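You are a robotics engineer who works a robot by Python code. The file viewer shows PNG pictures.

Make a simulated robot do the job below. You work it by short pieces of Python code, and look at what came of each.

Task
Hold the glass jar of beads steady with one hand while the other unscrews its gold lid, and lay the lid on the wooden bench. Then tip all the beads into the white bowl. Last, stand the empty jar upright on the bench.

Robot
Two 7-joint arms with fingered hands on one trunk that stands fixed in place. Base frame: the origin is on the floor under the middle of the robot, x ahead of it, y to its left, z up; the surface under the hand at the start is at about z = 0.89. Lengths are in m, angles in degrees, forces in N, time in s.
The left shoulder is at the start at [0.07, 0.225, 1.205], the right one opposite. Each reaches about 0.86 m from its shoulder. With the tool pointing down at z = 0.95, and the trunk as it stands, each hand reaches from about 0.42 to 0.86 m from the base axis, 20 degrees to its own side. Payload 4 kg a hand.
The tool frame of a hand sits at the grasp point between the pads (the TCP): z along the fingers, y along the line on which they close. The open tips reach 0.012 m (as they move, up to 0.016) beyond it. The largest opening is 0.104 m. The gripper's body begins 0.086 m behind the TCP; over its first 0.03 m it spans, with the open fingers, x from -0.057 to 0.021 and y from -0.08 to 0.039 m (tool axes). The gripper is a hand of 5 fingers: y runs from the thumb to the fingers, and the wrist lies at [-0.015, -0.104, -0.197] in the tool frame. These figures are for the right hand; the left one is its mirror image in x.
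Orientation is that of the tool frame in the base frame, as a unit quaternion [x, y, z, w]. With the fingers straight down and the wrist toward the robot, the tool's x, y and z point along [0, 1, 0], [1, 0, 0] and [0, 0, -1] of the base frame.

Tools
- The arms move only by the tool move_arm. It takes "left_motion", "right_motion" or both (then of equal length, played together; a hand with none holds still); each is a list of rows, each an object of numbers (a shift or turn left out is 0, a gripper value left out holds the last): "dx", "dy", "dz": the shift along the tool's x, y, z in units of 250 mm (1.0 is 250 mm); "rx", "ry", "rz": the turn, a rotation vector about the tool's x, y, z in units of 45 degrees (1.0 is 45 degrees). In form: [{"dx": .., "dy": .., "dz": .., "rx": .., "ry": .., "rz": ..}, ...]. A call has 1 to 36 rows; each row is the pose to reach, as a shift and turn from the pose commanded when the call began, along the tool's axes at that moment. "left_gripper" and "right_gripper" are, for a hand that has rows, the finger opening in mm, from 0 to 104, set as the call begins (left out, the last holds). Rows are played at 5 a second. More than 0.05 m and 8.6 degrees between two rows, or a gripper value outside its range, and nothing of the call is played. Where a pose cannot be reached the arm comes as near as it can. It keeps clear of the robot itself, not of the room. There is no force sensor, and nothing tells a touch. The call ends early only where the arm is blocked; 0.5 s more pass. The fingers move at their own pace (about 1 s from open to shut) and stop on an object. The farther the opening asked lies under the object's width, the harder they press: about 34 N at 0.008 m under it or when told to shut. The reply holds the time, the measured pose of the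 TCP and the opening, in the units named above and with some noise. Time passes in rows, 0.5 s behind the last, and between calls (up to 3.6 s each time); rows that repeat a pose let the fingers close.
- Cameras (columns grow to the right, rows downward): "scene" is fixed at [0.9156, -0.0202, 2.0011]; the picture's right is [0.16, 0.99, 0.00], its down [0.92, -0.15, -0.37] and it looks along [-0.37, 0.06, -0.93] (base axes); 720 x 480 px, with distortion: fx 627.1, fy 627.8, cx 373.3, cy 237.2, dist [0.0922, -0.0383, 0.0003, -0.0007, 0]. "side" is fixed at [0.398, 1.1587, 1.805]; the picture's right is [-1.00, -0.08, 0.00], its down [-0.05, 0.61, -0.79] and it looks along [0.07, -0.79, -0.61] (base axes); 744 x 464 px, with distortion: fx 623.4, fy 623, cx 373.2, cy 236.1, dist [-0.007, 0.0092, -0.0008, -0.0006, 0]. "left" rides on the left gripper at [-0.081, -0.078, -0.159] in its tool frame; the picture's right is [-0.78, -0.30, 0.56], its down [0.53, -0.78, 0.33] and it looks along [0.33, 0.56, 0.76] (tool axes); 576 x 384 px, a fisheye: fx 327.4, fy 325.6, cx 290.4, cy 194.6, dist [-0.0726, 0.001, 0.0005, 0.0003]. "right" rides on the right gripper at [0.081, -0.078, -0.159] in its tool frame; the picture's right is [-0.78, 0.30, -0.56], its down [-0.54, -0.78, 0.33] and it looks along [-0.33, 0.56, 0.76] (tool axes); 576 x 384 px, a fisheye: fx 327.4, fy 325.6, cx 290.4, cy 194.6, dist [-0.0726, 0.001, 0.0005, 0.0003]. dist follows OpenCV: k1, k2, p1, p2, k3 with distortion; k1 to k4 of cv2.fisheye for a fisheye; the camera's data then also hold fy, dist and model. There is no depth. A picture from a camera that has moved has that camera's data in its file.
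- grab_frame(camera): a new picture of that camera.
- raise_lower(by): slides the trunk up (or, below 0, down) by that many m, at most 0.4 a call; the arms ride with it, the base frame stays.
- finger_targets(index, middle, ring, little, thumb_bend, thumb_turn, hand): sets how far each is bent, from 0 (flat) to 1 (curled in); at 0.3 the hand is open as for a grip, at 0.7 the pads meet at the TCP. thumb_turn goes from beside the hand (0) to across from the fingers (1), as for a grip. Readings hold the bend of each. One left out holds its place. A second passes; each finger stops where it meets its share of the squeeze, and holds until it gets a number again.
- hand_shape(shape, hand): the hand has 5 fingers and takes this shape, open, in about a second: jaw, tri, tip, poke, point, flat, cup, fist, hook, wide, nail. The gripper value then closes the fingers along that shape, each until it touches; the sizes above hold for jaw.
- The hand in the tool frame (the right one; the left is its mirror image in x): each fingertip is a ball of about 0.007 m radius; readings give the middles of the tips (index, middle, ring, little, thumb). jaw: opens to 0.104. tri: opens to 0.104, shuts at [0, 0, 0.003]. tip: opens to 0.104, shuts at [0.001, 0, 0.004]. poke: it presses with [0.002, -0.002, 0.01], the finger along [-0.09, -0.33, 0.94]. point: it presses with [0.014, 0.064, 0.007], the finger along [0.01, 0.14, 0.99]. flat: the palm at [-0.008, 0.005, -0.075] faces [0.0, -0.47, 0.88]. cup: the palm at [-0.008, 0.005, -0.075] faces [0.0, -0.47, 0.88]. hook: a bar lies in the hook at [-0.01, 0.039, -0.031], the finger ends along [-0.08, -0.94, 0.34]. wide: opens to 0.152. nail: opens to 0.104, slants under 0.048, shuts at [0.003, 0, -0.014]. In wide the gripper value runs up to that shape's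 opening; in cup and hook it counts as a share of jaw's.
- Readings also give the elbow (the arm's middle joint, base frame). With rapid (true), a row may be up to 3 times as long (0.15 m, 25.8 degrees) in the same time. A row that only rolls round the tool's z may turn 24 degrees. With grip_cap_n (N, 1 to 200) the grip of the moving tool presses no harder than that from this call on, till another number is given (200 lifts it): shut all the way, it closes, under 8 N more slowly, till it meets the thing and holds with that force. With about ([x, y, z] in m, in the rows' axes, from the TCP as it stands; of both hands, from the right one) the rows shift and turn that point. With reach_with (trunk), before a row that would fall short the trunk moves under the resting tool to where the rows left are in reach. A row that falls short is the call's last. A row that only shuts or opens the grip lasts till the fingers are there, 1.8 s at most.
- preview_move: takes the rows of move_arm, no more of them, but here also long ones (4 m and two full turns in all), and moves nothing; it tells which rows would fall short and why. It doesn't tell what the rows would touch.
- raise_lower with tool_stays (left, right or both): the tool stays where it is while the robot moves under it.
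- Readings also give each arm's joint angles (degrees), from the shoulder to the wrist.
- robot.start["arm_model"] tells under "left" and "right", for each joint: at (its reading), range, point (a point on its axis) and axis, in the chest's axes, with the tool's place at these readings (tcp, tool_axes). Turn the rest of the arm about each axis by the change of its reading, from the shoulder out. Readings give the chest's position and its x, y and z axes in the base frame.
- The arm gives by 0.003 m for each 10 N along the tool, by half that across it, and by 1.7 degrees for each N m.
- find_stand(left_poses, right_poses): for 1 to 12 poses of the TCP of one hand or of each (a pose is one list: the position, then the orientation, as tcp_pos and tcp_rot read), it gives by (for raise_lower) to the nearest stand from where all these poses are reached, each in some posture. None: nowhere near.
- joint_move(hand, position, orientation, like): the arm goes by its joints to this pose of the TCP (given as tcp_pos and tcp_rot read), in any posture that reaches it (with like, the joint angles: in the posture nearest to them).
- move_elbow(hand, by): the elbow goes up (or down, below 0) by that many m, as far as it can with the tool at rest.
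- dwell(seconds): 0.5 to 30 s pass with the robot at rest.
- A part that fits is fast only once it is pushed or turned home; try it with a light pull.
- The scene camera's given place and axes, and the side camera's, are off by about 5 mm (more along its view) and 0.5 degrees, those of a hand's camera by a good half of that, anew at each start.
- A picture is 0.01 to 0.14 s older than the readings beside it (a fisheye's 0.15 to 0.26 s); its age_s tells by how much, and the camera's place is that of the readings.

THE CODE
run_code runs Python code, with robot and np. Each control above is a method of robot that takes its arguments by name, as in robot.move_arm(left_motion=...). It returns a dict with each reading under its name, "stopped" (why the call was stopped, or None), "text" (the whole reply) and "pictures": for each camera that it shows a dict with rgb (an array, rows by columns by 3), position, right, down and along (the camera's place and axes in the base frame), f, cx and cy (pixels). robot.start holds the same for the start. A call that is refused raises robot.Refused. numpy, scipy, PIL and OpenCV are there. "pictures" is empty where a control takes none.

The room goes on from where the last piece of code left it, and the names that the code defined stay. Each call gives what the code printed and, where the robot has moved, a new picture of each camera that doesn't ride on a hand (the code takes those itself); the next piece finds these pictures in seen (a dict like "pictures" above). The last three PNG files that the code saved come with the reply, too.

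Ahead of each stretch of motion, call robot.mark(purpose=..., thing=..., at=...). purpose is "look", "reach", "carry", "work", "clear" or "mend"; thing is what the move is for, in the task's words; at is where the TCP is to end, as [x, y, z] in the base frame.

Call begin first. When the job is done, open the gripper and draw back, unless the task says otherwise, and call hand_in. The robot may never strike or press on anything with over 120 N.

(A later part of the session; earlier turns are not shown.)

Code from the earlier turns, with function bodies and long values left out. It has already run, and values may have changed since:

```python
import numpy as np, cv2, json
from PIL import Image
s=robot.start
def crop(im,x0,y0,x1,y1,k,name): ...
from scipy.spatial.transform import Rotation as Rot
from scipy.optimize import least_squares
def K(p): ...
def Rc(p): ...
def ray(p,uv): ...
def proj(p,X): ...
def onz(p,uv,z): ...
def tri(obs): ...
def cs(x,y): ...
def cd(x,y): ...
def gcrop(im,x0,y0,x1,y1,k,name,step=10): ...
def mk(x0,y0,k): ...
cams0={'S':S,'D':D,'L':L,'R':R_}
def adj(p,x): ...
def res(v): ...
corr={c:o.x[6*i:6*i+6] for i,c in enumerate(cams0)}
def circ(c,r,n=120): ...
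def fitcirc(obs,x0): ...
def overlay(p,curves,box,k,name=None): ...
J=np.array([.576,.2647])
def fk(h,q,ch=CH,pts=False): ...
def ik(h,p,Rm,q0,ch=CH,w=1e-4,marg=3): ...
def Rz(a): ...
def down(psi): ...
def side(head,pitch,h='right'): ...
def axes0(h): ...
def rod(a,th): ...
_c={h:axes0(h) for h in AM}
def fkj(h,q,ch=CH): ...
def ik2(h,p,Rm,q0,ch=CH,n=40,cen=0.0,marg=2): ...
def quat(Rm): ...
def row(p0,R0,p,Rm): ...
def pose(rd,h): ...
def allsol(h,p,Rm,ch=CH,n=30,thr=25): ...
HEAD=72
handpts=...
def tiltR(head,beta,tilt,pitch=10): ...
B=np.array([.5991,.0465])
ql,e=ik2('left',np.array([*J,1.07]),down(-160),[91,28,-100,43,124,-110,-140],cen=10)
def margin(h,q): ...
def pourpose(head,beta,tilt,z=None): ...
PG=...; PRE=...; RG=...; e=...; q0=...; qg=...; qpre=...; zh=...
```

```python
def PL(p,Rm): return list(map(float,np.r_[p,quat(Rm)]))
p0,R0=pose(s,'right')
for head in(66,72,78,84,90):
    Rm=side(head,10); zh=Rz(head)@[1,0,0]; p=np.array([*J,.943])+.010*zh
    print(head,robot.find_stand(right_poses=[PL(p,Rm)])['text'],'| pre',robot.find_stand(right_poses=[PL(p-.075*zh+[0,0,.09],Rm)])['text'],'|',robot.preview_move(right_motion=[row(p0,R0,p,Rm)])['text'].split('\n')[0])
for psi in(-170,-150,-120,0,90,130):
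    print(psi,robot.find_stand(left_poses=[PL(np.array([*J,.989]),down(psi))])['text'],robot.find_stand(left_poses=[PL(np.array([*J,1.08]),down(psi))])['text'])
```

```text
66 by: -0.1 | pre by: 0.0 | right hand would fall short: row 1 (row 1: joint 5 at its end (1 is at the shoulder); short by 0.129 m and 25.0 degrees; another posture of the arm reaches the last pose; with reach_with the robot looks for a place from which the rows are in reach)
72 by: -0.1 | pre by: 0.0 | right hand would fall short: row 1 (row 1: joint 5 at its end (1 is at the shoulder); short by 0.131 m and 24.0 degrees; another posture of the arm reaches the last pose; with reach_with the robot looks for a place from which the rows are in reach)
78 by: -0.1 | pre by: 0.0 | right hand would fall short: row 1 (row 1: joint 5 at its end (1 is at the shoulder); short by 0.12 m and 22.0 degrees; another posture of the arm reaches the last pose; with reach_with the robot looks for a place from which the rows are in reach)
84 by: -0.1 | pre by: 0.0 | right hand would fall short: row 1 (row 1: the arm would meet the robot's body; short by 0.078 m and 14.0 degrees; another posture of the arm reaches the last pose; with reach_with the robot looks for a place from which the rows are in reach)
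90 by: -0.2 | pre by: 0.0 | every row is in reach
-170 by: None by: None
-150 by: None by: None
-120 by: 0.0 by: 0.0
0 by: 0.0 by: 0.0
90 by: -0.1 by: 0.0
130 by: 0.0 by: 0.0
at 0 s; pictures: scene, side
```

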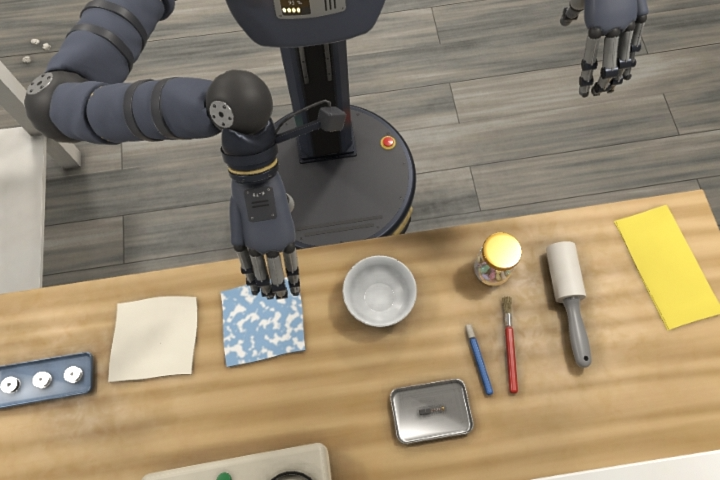

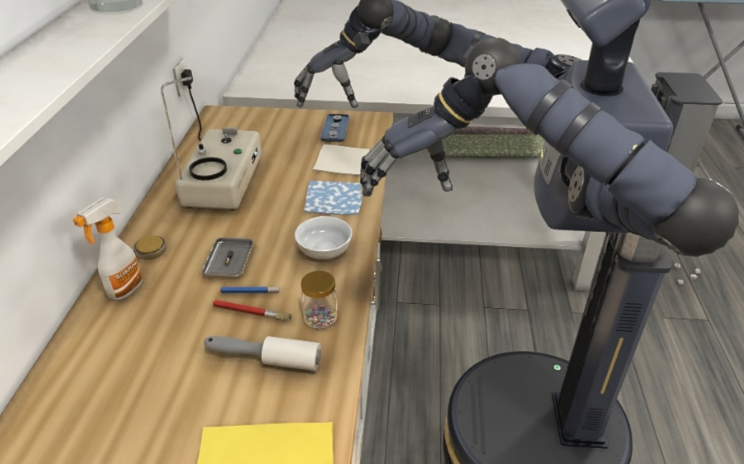

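```python
p0,R0=pose(s,'right');q0=np.array(s['right_joint angles'])
for HEAD in(72,76,80,84):
    RG=side(HEAD,10); zh=Rz(HEAD)@[1,0,0]; PG=np.array([*J,.943])+.010*zh
    PRE=PG-.075*zh+[0,0,.09]
    qg,e=ik2('right',PG,RG,[42,-6,-68,69,-27,-24,148]);qpre,e=ik2('right',PRE,RG,qg)
    seq=[fkj('right',q0+(qpre-q0)*t)[:2] for t in np.linspace(0,1,15)[1:]]
    seq+=[(PG,RG),(PG+[0,0,.08],RG)]+[pourpose(70,50,t) for t in(30,60,90,115,140,90,30)]+[(PG+[0,0,.08],RG),(PG,RG)]
    try: print(HEAD,np.round(qg),np.round(qpre),robot.preview_move(right_motion=[row(p0,R0,*x) for x in seq])['text'].split('\n')[0])
    except robot.Refused as ex:
        print(ex); print(HEAD,robot.preview_move(right_motion=[row(p0,R0,*x) for x in seq[:21]])['text'].split('\n')[0])
```

```text
72 [ 36. -10. -63.  70. -37. -31. 150.] [ 41.   4. -64.  98. -16. -46. 137.] right hand would fall short: row 8, 9, 10, 11, 12, 13, 14, 15, 16, 17, 18, 19, 20, 21, 22, 23, 24, 25 (row 8: the arm would meet the robot's body; short by 0.003 m and 75.0 degrees; another posture of the arm reaches the last pose; with reach_with the robot looks for a place from which the rows are in reach)
76 [ 39.  -8. -65.  70. -32. -27. 149.] [ 46.   8. -67.  97. -12. -42. 140.] right hand would fall short: row 8, 9, 10, 11, 12, 13, 14, 15, 16, 17, 18, 19, 20, 21, 22, 23, 24, 25 (row 8: joint 5 at its end (1 is at the shoulder); short by 0.003 m and 78.0 degrees; another posture of the arm reaches the last pose; with reach_with the robot looks for a place from which the rows are in reach)
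80 [ 41.  -6. -67.  69. -28. -23. 148.] [ 51.  10. -71.  95.  -8. -37. 143.] right hand would fall short: row 8, 9, 10, 11, 12, 13, 14, 15, 16, 17, 18, 19, 20, 21, 22, 23, 24, 25 (row 8: joint 5 at its end (1 is at the shoulder); short by 0.003 m and 81.0 degrees; another posture of the arm reaches the last pose; with reach_with the robot looks for a place from which the rows are in reach)
84 [ 44.  -4. -69.  68. -24. -19. 148.] [ 56.  12. -75.  93.  -5. -31. 146.] right hand would fall short: row 8, 9, 10, 11, 12, 13, 14, 15, 16, 17, 18, 19, 20, 21, 22, 23, 24, 25 (row 8: joint 5 at its end (1 is at the shoulder); short by 0.004 m and 82.0 degrees; another posture of the arm reaches the last pose; with reach_with the robot looks for a place from which the rows are in reach)
at 0 s; pictures: scene, side
```

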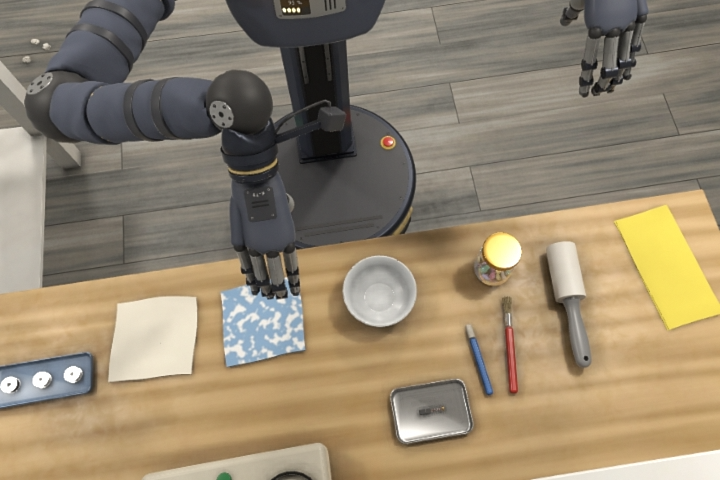

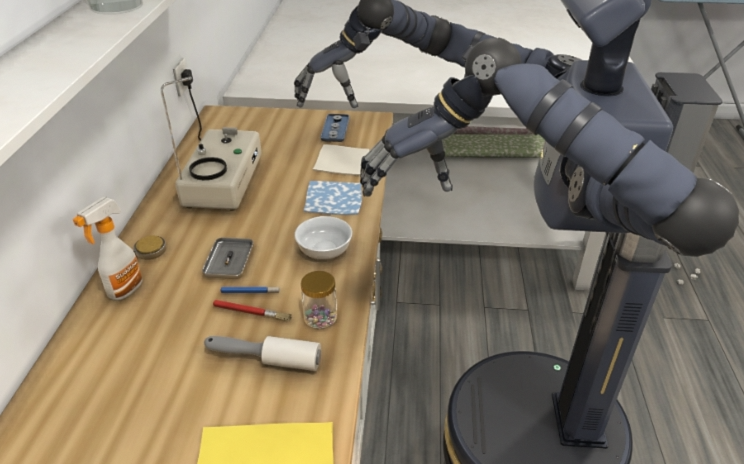

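```python
HEAD=78
RG=side(HEAD,10); zh=Rz(HEAD)@[1,0,0]; PG=np.array([*J,.943])+.010*zh
PRE=PG-.075*zh+[0,0,.095]
qpre,e=ik2('right',PRE,RG,[48,9,-69,96,-10,-40,141]);print(qpre,e)
FL=lambda a:[float(x) for x in a]
robot.mark(purpose='reach',thing='glass jar of beads',at=FL(PG))
rd=robot.joint_move(hand='right',position=FL(PRE),orientation=FL(quat(RG)),like=FL(qpre))
print(rd['text'])
def grab(c):
    g=robot.grab_frame(camera=c);p=g['pictures'][c]
    return p
def adjc(p,c):
    # apply the mount correction found at the start (kept in the camera's own axes)
    M0=Rc(cams0[c]);x=corr[c];return adj(p,x)
pr=grab('right');pl=grab('left')
Image.fromarray(pr['rgb']).resize((1152,768),Image.BICUBIC).save('a.png')
Image.fromarray(pl['rgb']).resize((1152,768),Image.BICUBIC).save('b.png')
```

```text
[ 48.8711   8.9688 -69.0286  96.2081  -8.9152 -40.0691 140.7065] 7.252203169385539e-05
clock: 6.1
left_tcp_pos: [0.4094, 0.3492, 1.2786]
left_tcp_rot: [0.706, 0.708, 0.0, 0.0]
left_finger_gap: 0.1038
left_shape: jaw
left_bend: [0.3, 0.3, 0.3, 0.3, 0.3, 0.97]
left_fingertips: [[-0.0058, 0.0588, 0.003], [0.0114, 0.0595, 0.0045], [0.0284, 0.0597, 0.0006], [0.0434, 0.0569, -0.0189], [-0.0001, -0.0594, 0.0023]]
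left_joint angles: [10.2, 116.3, 26.8, 113.3, 110.6, -78.8, 33.4]
left_elbow: [0.061, 0.514, 1.3584]
right_tcp_pos: [0.5633, 0.2013, 1.038]
right_tcp_rot: [0.593, 0.483, 0.5, -0.406]
right_finger_gap: 0.1038
right_shape: jaw
right_bend: [0.3, 0.3, 0.3, 0.3, 0.3, 0.97]
right_fingertips: [[0.0066, 0.0576, 0.0036], [-0.011, 0.0595, 0.0036], [-0.0283, 0.0584, 0.0002], [-0.0428, 0.057, -0.0192], [0.0004, -0.0591, 0.0021]]
right_joint angles: [62.5, 12.2, -84.7, 96.2, -13.0, -42.5, 162.5]
right_elbow: [0.3619, -0.2751, 1.0557]
trunk travel left (down, up): [-0.7, 0.24]
chest position: [-0.0006, 0.0002, 1.2055]
chest axes: [[1.0, 0.0, -0.0002], [0.0, 1.0, -0.0002], [0.0002, 0.0002, 1.0]]
at 6 s; pictures: scene, side, a.png, b.png
```

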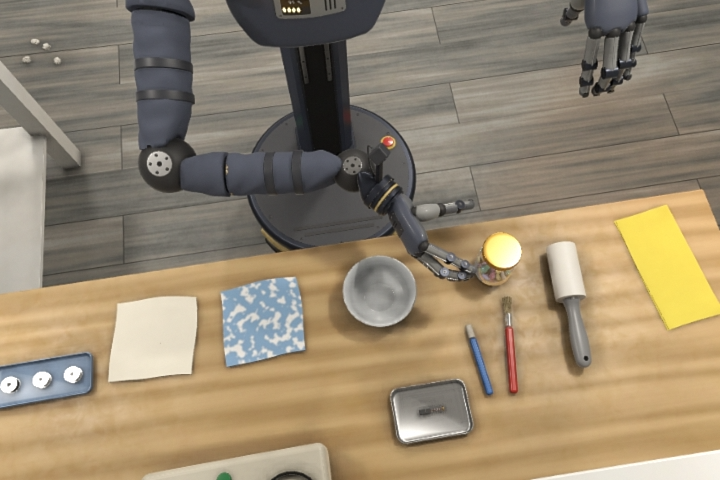

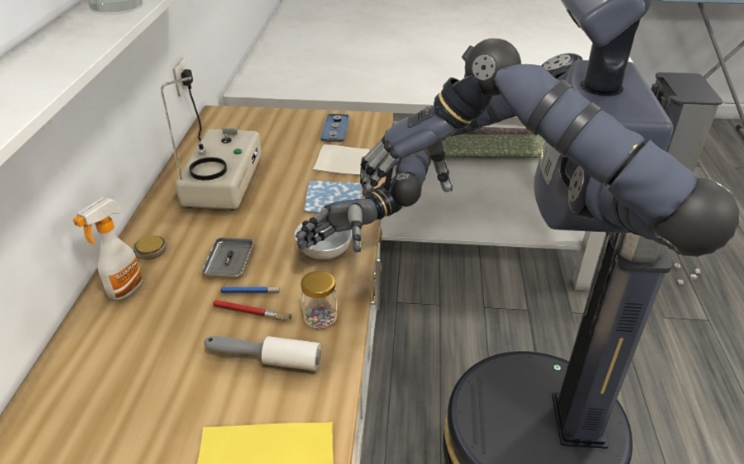

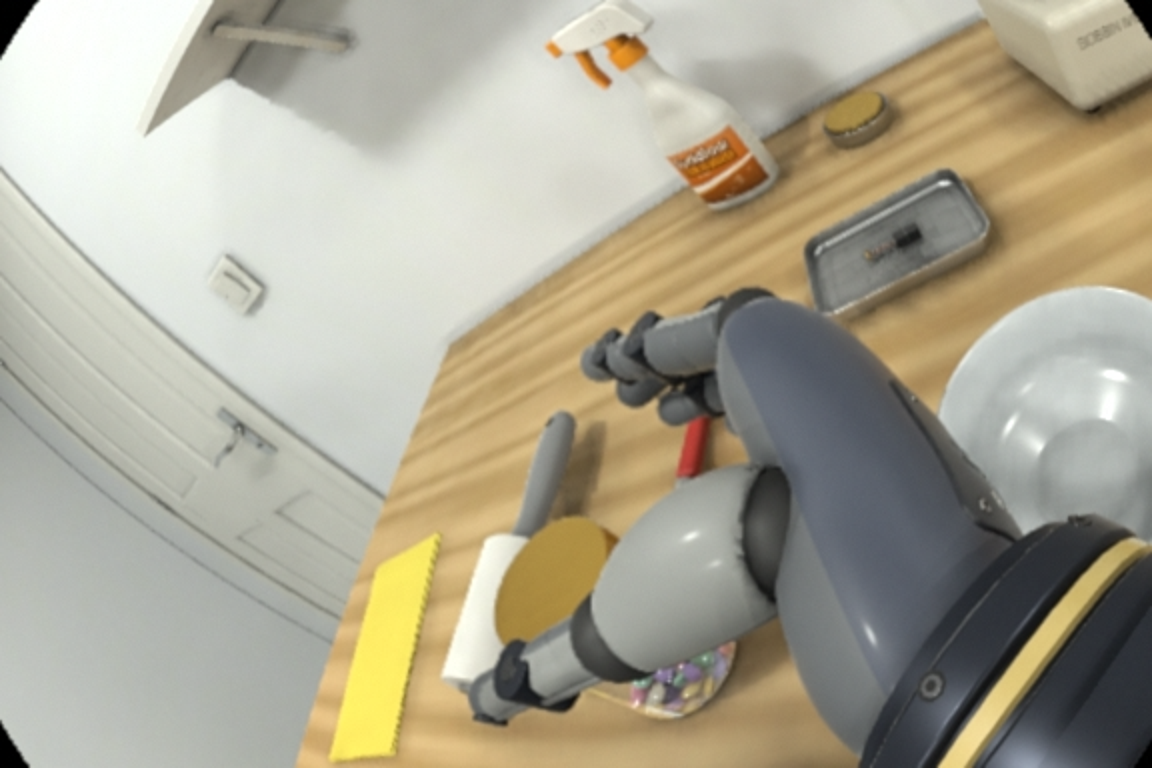

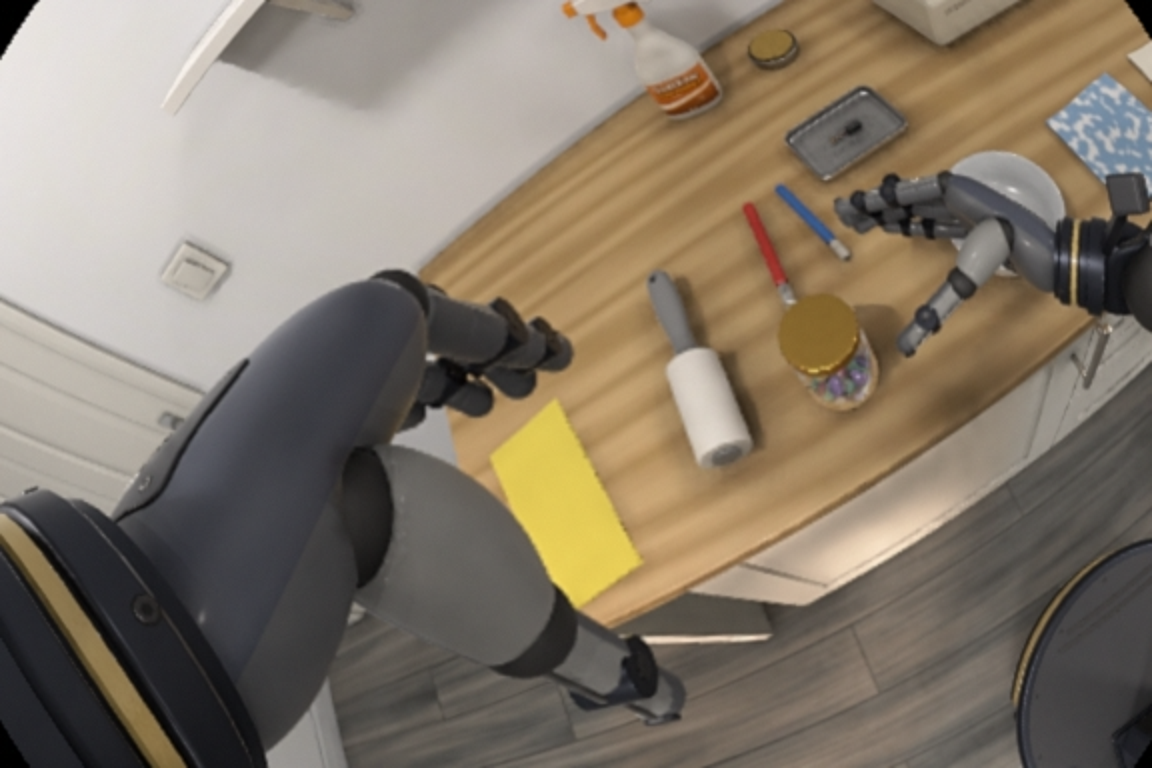

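```python
CN={'scene':'S','side':'D','left':'L','right':'R'}
def cam(p,c): return adj(p,corr[CN[c]])
def tips(rd,h):
    p,Rm=pose(rd,h);return np.array(rd[h+'_fingertips'])@Rm.T+p
tp=tips(rd,'right')
cur=[(circ([*J,.9866],.0325,60),(255,0,0)),(circ([*J,.973],.0325,60),(0,0,255)),(circ([*J,.90],.035,60),(0,255,255)),(circ([*B,.9372],.0658,90),(255,0,255)),(tp,(0,255,0))]
overlay(cam(pr,'right'),cur,(220,130,576,384),4,'a.png')
a=overlay(cam(seen['scene'],'scene'),cur,(340,130,540,330),5);b=overlay(cam(seen['side'],'side'),cur,(270,150,430,350),5)
Image.fromarray(np.hstack([a,b])).save('b.png')
overlay(cam(pl,'left'),cur,(380,60,576,220),6,'c.png')
p0,R0=pose(rd,'right')
for head,beta in((70,50),(60,45),(80,40)):
    seq=[(PG,RG),(PG+[0,0,.08],RG)]+[pourpose(head,beta,t) for t in(30,60,90,115,145,90,30)]+[(PG+[0,0,.08],RG),(PG,RG)]
    print(robot.preview_move(right_motion=[row(p0,R0,*x) for x in seq])['text'])
```

```text
every row is in reach
right fingertips at the last pose, as now bent (base frame): [[0.635, 0.266, 0.948], [0.635, 0.263, 0.931], [0.634, 0.257, 0.915], [0.627, 0.236, 0.904], [0.52, 0.288, 0.942]]
every row is in reach
right fingertips at the last pose, as now bent (base frame): [[0.635, 0.266, 0.948], [0.635, 0.263, 0.931], [0.634, 0.257, 0.915], [0.627, 0.236, 0.904], [0.52, 0.288, 0.942]]
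every row is in reach
right fingertips at the last pose, as now bent (base frame): [[0.635, 0.266, 0.948], [0.635, 0.263, 0.931], [0.634, 0.257, 0.915], [0.627, 0.236, 0.904], [0.52, 0.288, 0.942]]
at 6 s; pictures: scene, side, a.png, b.png, c.png
```

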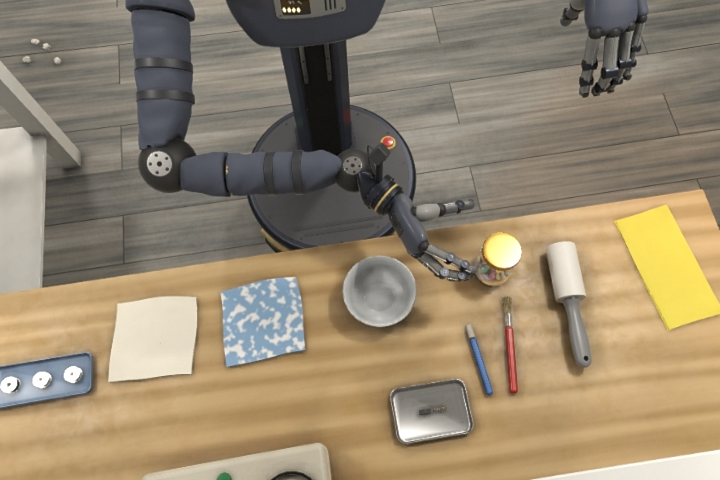

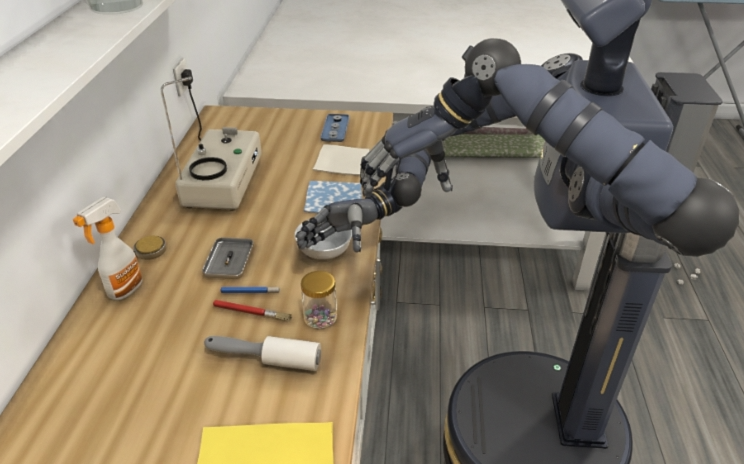

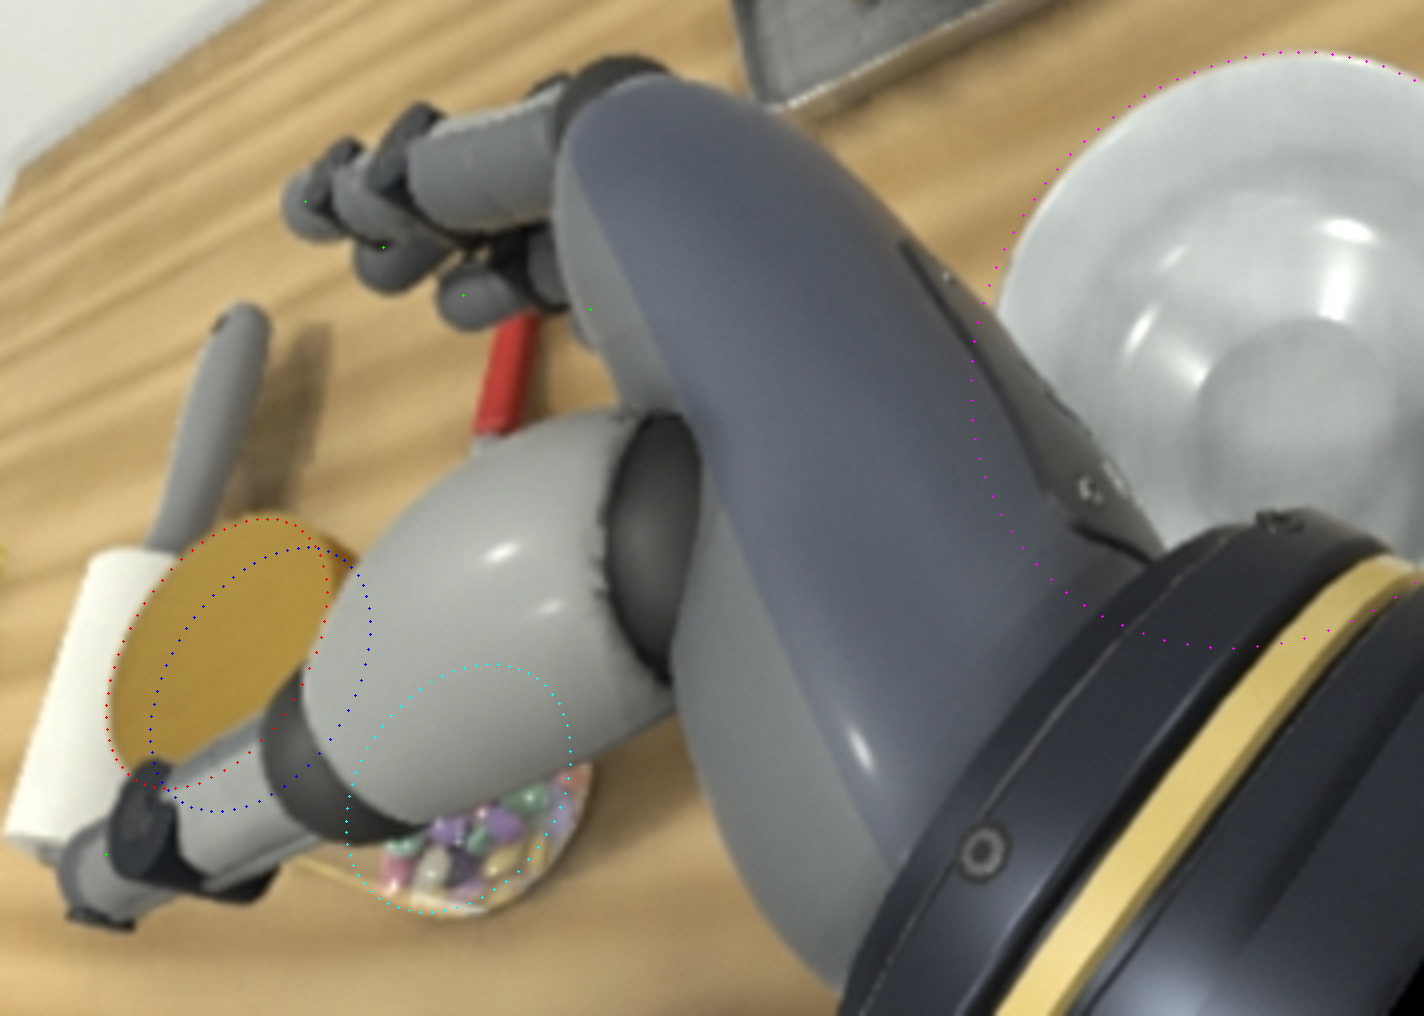

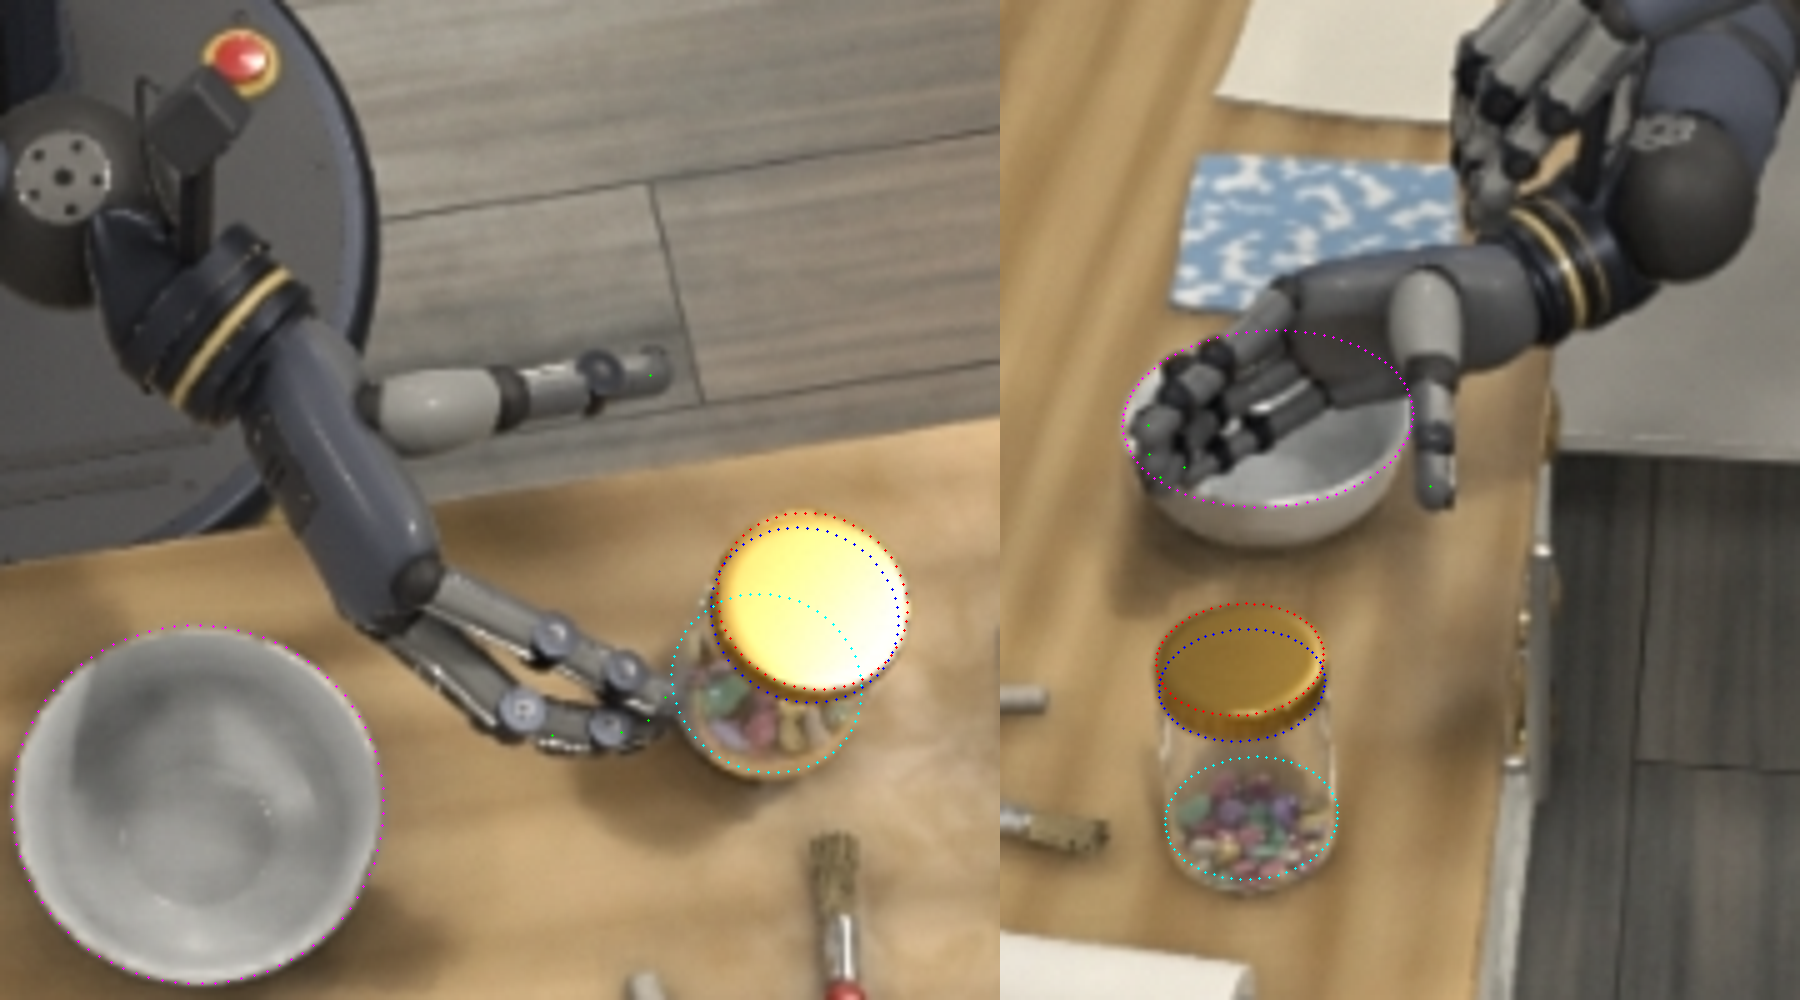

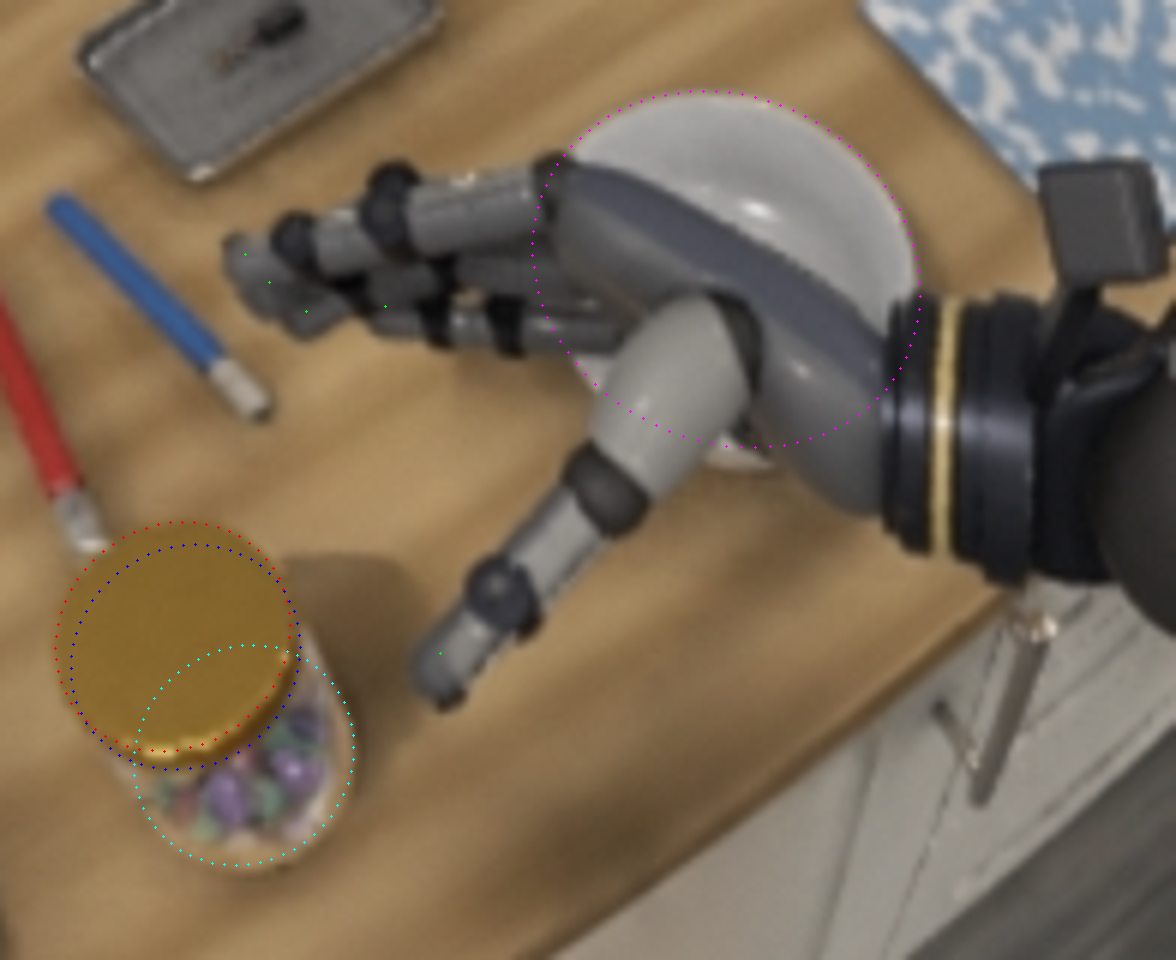

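```python
cmd={'right':(PRE.copy(),RG.copy()),'left':pose(s,'left')}
def ease(n):
    t=np.arange(1,n+1)/n;return t*t*(3-2*t)
def interp(a,b,t):
    return a[0]+(b[0]-a[0])*t, a[1]@Rot.from_rotvec(Rot.from_matrix(a[1].T@b[1]).as_rotvec()*t).as_matrix()
def line(a,b,n): return [interp(a,b,t) for t in ease(n)]
def brief(rd,hs=('left','right')):
    print('clock',rd['clock'],'stopped',rd['stopped'],'chest',rd['chest position'])
    for h in hs:
        p,Rm=pose(rd,h)
        print(h,p,'err mm',np.round((p-cmd[h][0])*1e3,1),'rot err',np.round(np.degrees(Rot.from_matrix(Rm@cmd[h][1].T).as_rotvec()),1),'gap',rd[h+'_finger_gap'],rd[h+'_shape'],'q',rd[h+'_joint angles'])
        print('   tips',rd[h+'_fingertips'],'bend',rd[h+'_bend'])
def go(left=None,right=None,preview=False,**kw):
    global rd
    a={}
    for h,seq in(('left',left),('right',right)):
        if seq is not None:a[h+'_motion']=[row(*cmd[h],*x) for x in seq]
    if preview: return robot.preview_move(**a)['text']
    rd=robot.move_arm(**a,**kw)
    for h,seq in(('left',left),('right',right)):
        if seq is not None:cmd[h]=(seq[-1][0].copy(),seq[-1][1].copy())
    ex=[ln for ln in rd['text'].split('\n') if not ln.startswith(('left_','right_','chest','trunk','clock'))]
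    if ex:print(ex)
    return rd
go(right=line(cmd['right'],(PG,RG),9));brief(rd,['right'])
if rd['stopped'] is None and np.linalg.norm(pose(rd,'right')[0]-PG)<.003:
    go(right=[(PG,RG)],right_gripper=0);brief(rd,['right'])
pr=grab('right');pl=grab('left')
tp=tips(rd,'right');cur=[(circ([*J,.9866],.0325,60),(255,0,0)),(circ([*J,.973],.0325,60),(0,0,255)),(circ([*J,.90],.035,60),(0,255,255)),(tp,(0,255,0))]
overlay(cam(pr,'right'),cur,(130,80,480,384),3,'a.png')
overlay(cam(pl,'left'),cur,(360,100,576,260),6,'b.png')
```

```text
["right joints allow a turn about the tool's z of: [130.0, -10.0]"]
clock 8.4 stopped None chest [0.0001, 0.0006, 1.2063]
right [0.578  0.2757 0.943 ] err mm [-0.1  1.2  0. ] rot err [ 0.1 -0.2  0.2] gap 0.1038 jaw q [48.4, -4.0, -78.6, 69.5, -32.9, -29.8, 166.2]
   tips [[0.0066, 0.0576, 0.0036], [-0.011, 0.0595, 0.0036], [-0.0283, 0.0584, 0.0002], [-0.0428, 0.057, -0.0192], [0.0004, -0.0591, 0.0021]] bend [0.3, 0.3, 0.3, 0.3, 0.3, 0.97]
["right joints allow a turn about the tool's z of: [130.0, -10.0]"]
clock 10.3 stopped None chest [0.0001, 0.0006, 1.2063]
right [0.5783 0.2754 0.9431] err mm [0.2 0.9 0.1] rot err [ 0.1 -0.2  0.2] gap 0.059 jaw q [48.5, -4.0, -78.6, 69.5, -32.8, -29.8, 166.1]
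   tips [[0.0074, 0.0335, 0.0045], [-0.0116, 0.0349, 0.0037], [-0.0281, 0.0361, 0.0003], [-0.0413, 0.0404, -0.0125], [0.0, -0.0395, 0.0035]] bend [0.49, 0.48, 0.48, 0.47, 0.46, 0.99]
at 10 s; pictures: scene, side, a.png, b.png
```

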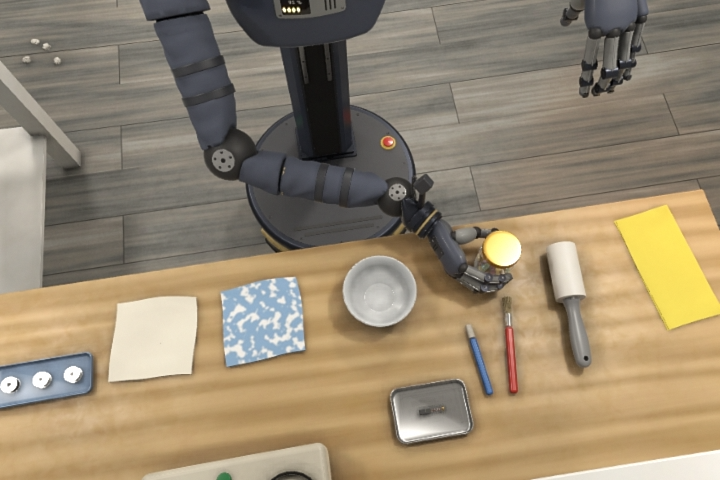

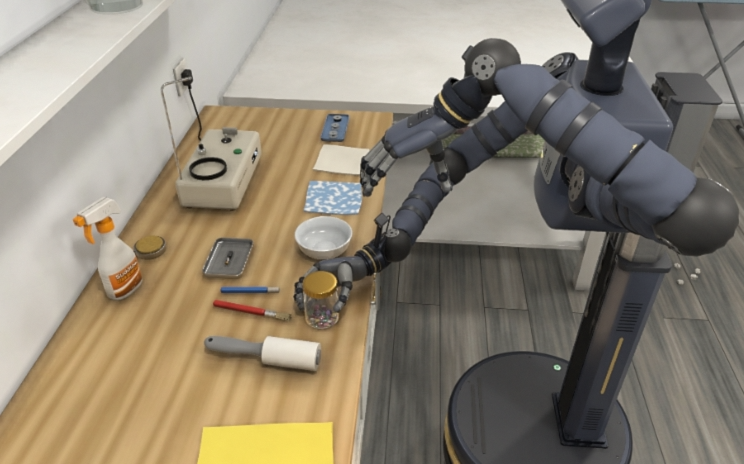

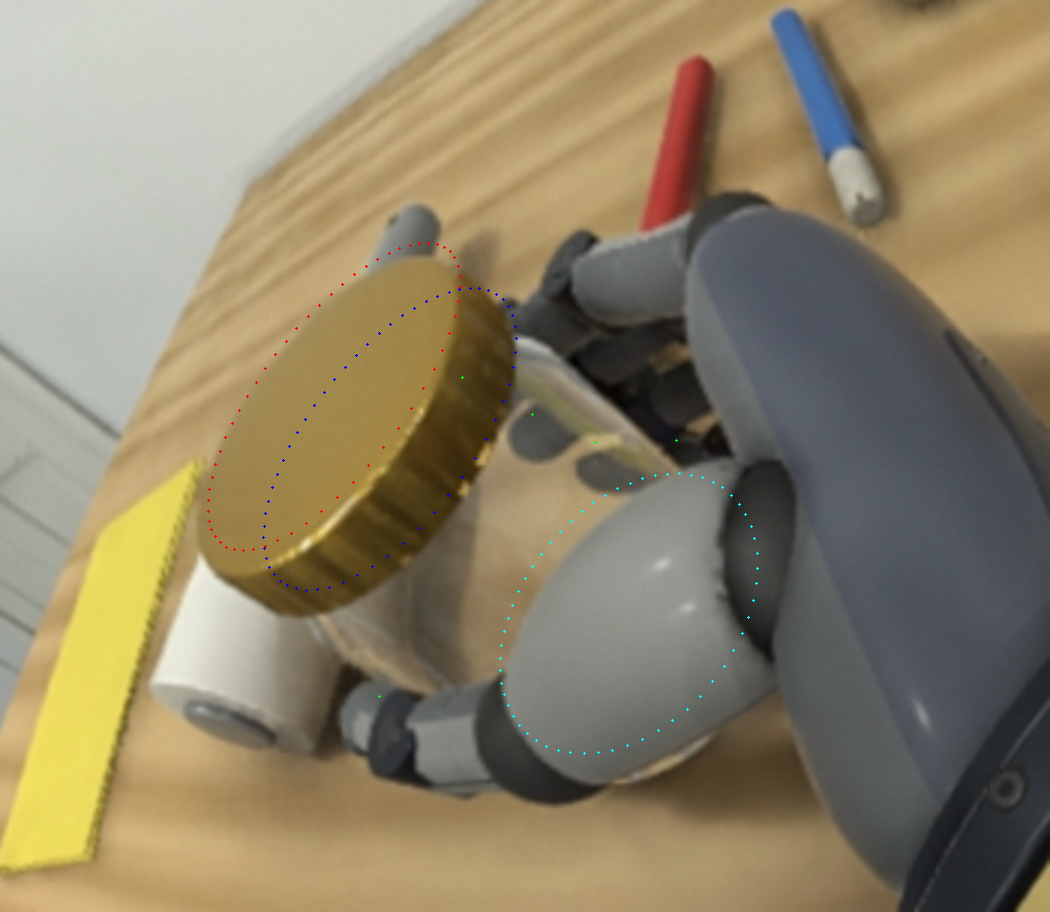

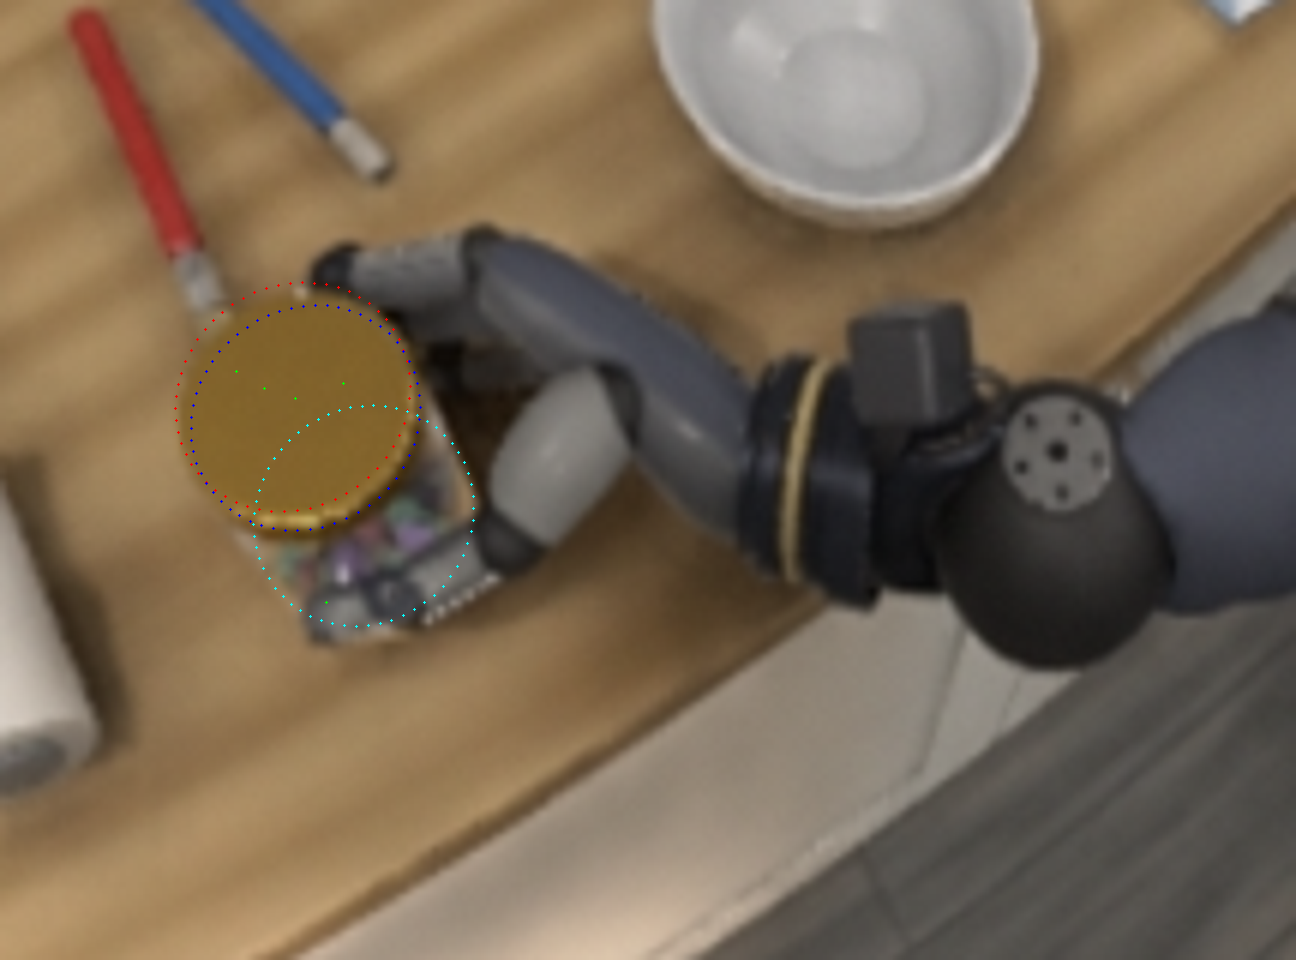

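```python
r3=mk(130,80,3);l6=mk(360,100,6)
def lidcur(x):
    c=x[:3];Rm=Rot.from_rotvec([x[3],x[4],0]).as_matrix();t=np.linspace(0,2*np.pi,180)
    ring=np.c_[np.cos(t),np.sin(t),0*t]
    return [(ring*(x[5]-.0015))@Rm.T+c,(ring*x[5]-[0,0,.0015])@Rm.T+c,(ring*x[5]-[0,0,x[6]])@Rm.T+c]
def sildist(p,X,uv):
    u=proj(p,X).astype(np.float32);hull=cv2.convexHull(u*100)
    return np.array([cv2.pointPolygonTest(hull,(float(a*100),float(b*100)),True)/100 for a,b in uv])
Sx=cam(seen['scene'],'scene');Dx=cam(seen['side'],'side');Lx=cam(pl,'left');Rx=cam(pr,'right')
gcrop(Sx['rgb'],470,220,535,300,12,'a.png',5);gcrop(Dx['rgb'],288,260,358,338,12,'b.png',5);gcrop(Lx['rgb'],380,138,450,212,12,'c.png',5)
```

```text
at 10 s; pictures: a.png, b.png, c.png
```

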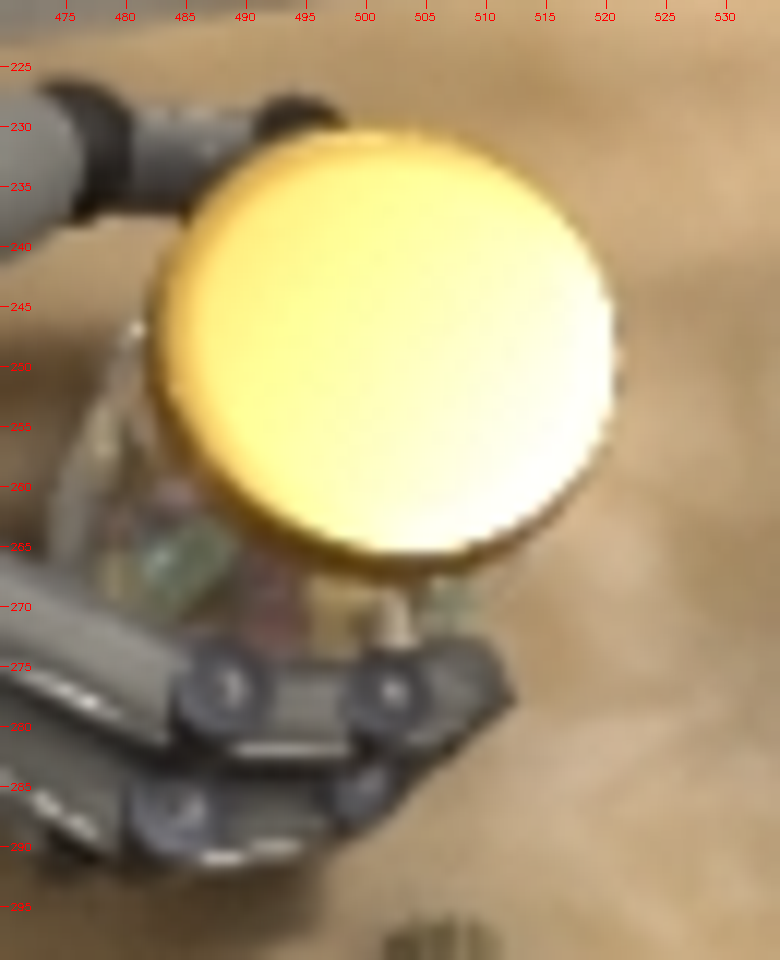

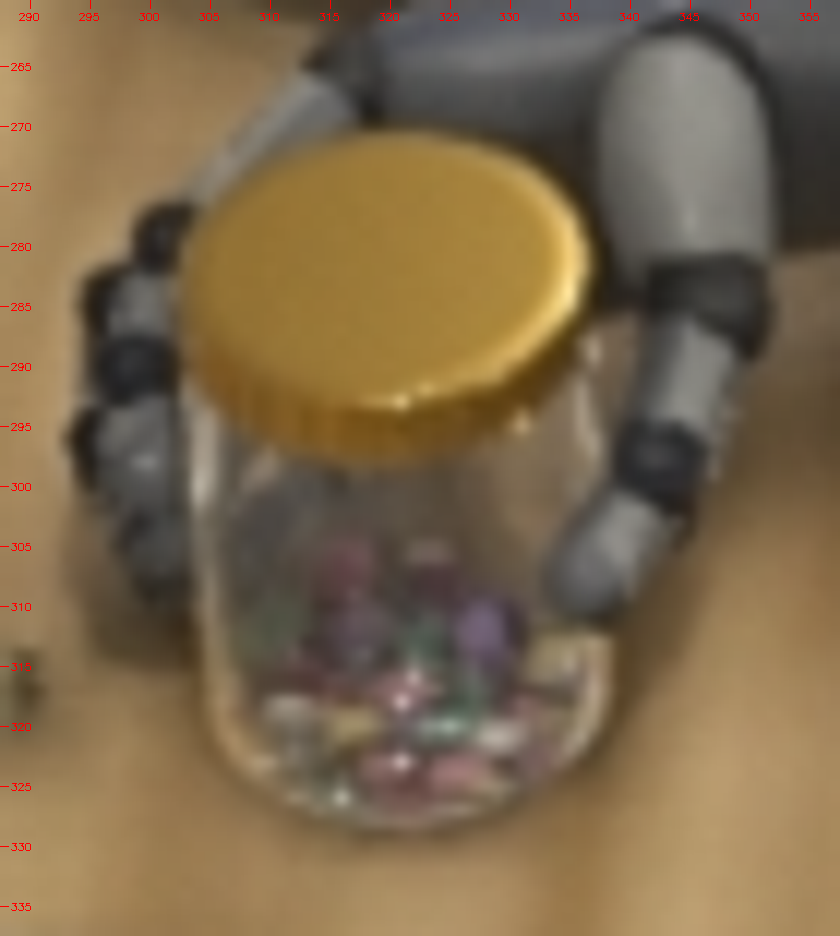

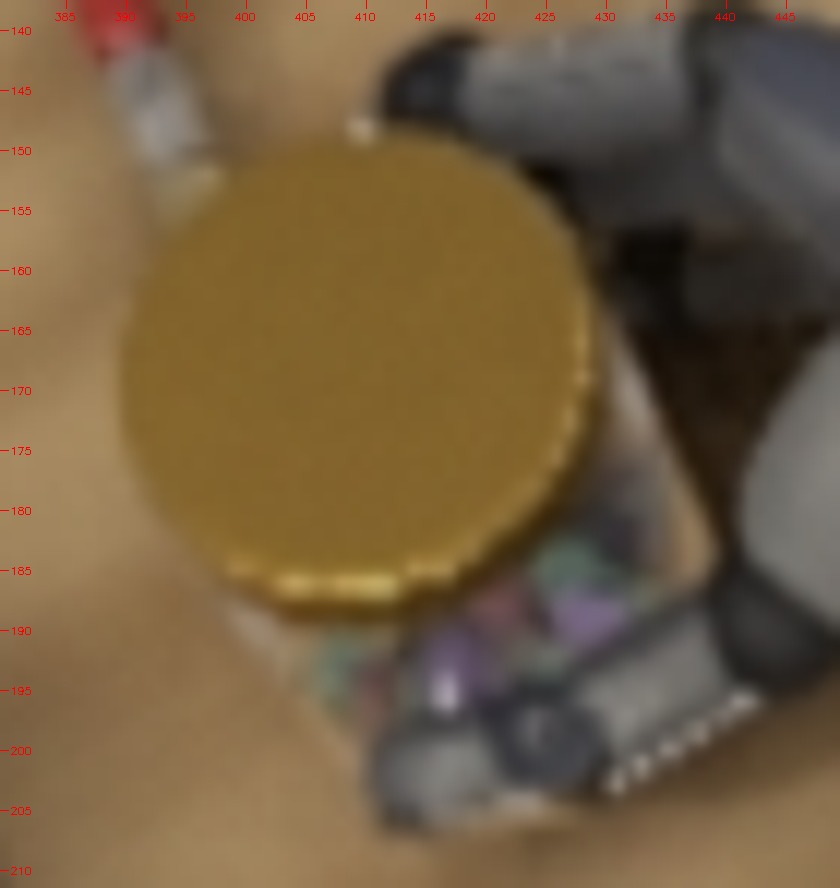

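```python
a_=mk(470,220,12);b_=mk(288,260,12);c_=mk(380,138,12)
obs=[(Sx,[a_(380,127),a_(620,350),a_(400,579),a_(145,340),a_(550,190),a_(555,510),a_(215,505),a_(205,195)]),
(Dx,[b_(400,130),b_(593,260),b_(370,468),b_(178,290),b_(250,175),b_(540,172),b_(235,425)]),
(Lx,[c_(390,125),c_(602,340),c_(350,624),c_(120,370),c_(545,195),c_(545,520),c_(180,535)]),
(Rx,[r3(430,256),r3(516,350),r3(300,617),r3(198,520),r3(290,338),r3(420,553)])]
def f(x):
    X=np.vstack(lidcur(x));return np.concatenate([sildist(p,X,uv)*(.4 if p is Rx else 1) for p,uv in obs])
o=least_squares(f,[.572,.265,.9866,0,0,.033,.0135],diff_step=1e-3,x_scale=[.001,.001,.001,.02,.02,.001,.001],jac='3-point')
def lsq(f,x0,h):
    x=np.array(x0,float)
    for i in range(12):
        r0=f(x);Jm=np.array([(f(x+np.eye(len(x))[k]*h[k])-f(x-np.eye(len(x))[k]*h[k]))/(2*h[k]) for k in range(len(x))]).T
        x=x-np.linalg.lstsq(Jm,r0,rcond=None)[0]
    return x,f(x)
x,r_=lsq(f,[.572,.265,.9866,0,0,.033,.0135],[3e-4]*3+[.01]*2+[3e-4]*2);print(x,np.degrees(x[3:5]),np.round(r_,1))
p0,R0=pose(rd,'right');print('lid in tool',R0.T@(x[:3]-p0))
LID=x.copy()
for psi in(-150,-140,-130):
    print(psi,robot.find_stand(left_poses=[PL(np.array([*x[:2],.986]),down(psi))])['text'])
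    for q in allsol('left',np.array([*x[:2],1.08]),down(psi),n=15):print('   ',np.round(q),fkj('left',q)[3][3])
```

```text
[ 0.5723  0.2653  0.9882  0.008  -0.0053  0.0328  0.0156] [ 0.4559 -0.3047] [ 0.1 -0.2  0.4  0.1 -0.6 -0.1  0.6 -0.2 -0.1 -0.7 -0.2 -0.2  0.3 -0.3  0.1 -0.4  0.5  0.7  0.2 -0.6  1.7  0.1 -0.2 -0.3 -0.7  0.1  0.5 -0.5]
lid in tool [ 0.0425 -0.0037 -0.0187]
-150 by: 0.0
    [ 108.   25. -122.   43.  145. -113. -134.] [0.3635 0.3516 1.2891]
    [ 108.   25. -123.   43.  -35.  113.   46.] [0.3635 0.3515 1.2892]
-140 by: 0.0
    [ 105.   30. -112.   46.  -40.  110.   59.] [0.3561 0.3747 1.2755]
    [ 101.   31. -101.   46.  132. -113. -118.] [0.3575 0.3792 1.2575]
    [115.  -5. 142.  46.  48. 113.  18.] [0.3762 0.2104 1.3286]
-130 by: 0.0
    [ 102.   35. -102.   51.  135. -107. -109.] [0.3469 0.3967 1.26  ]
    [ 98.  35. -93.  50. -51. 109.  73.] [0.3485 0.3983 1.2445]
at 10 s; pictures: scene, side
```

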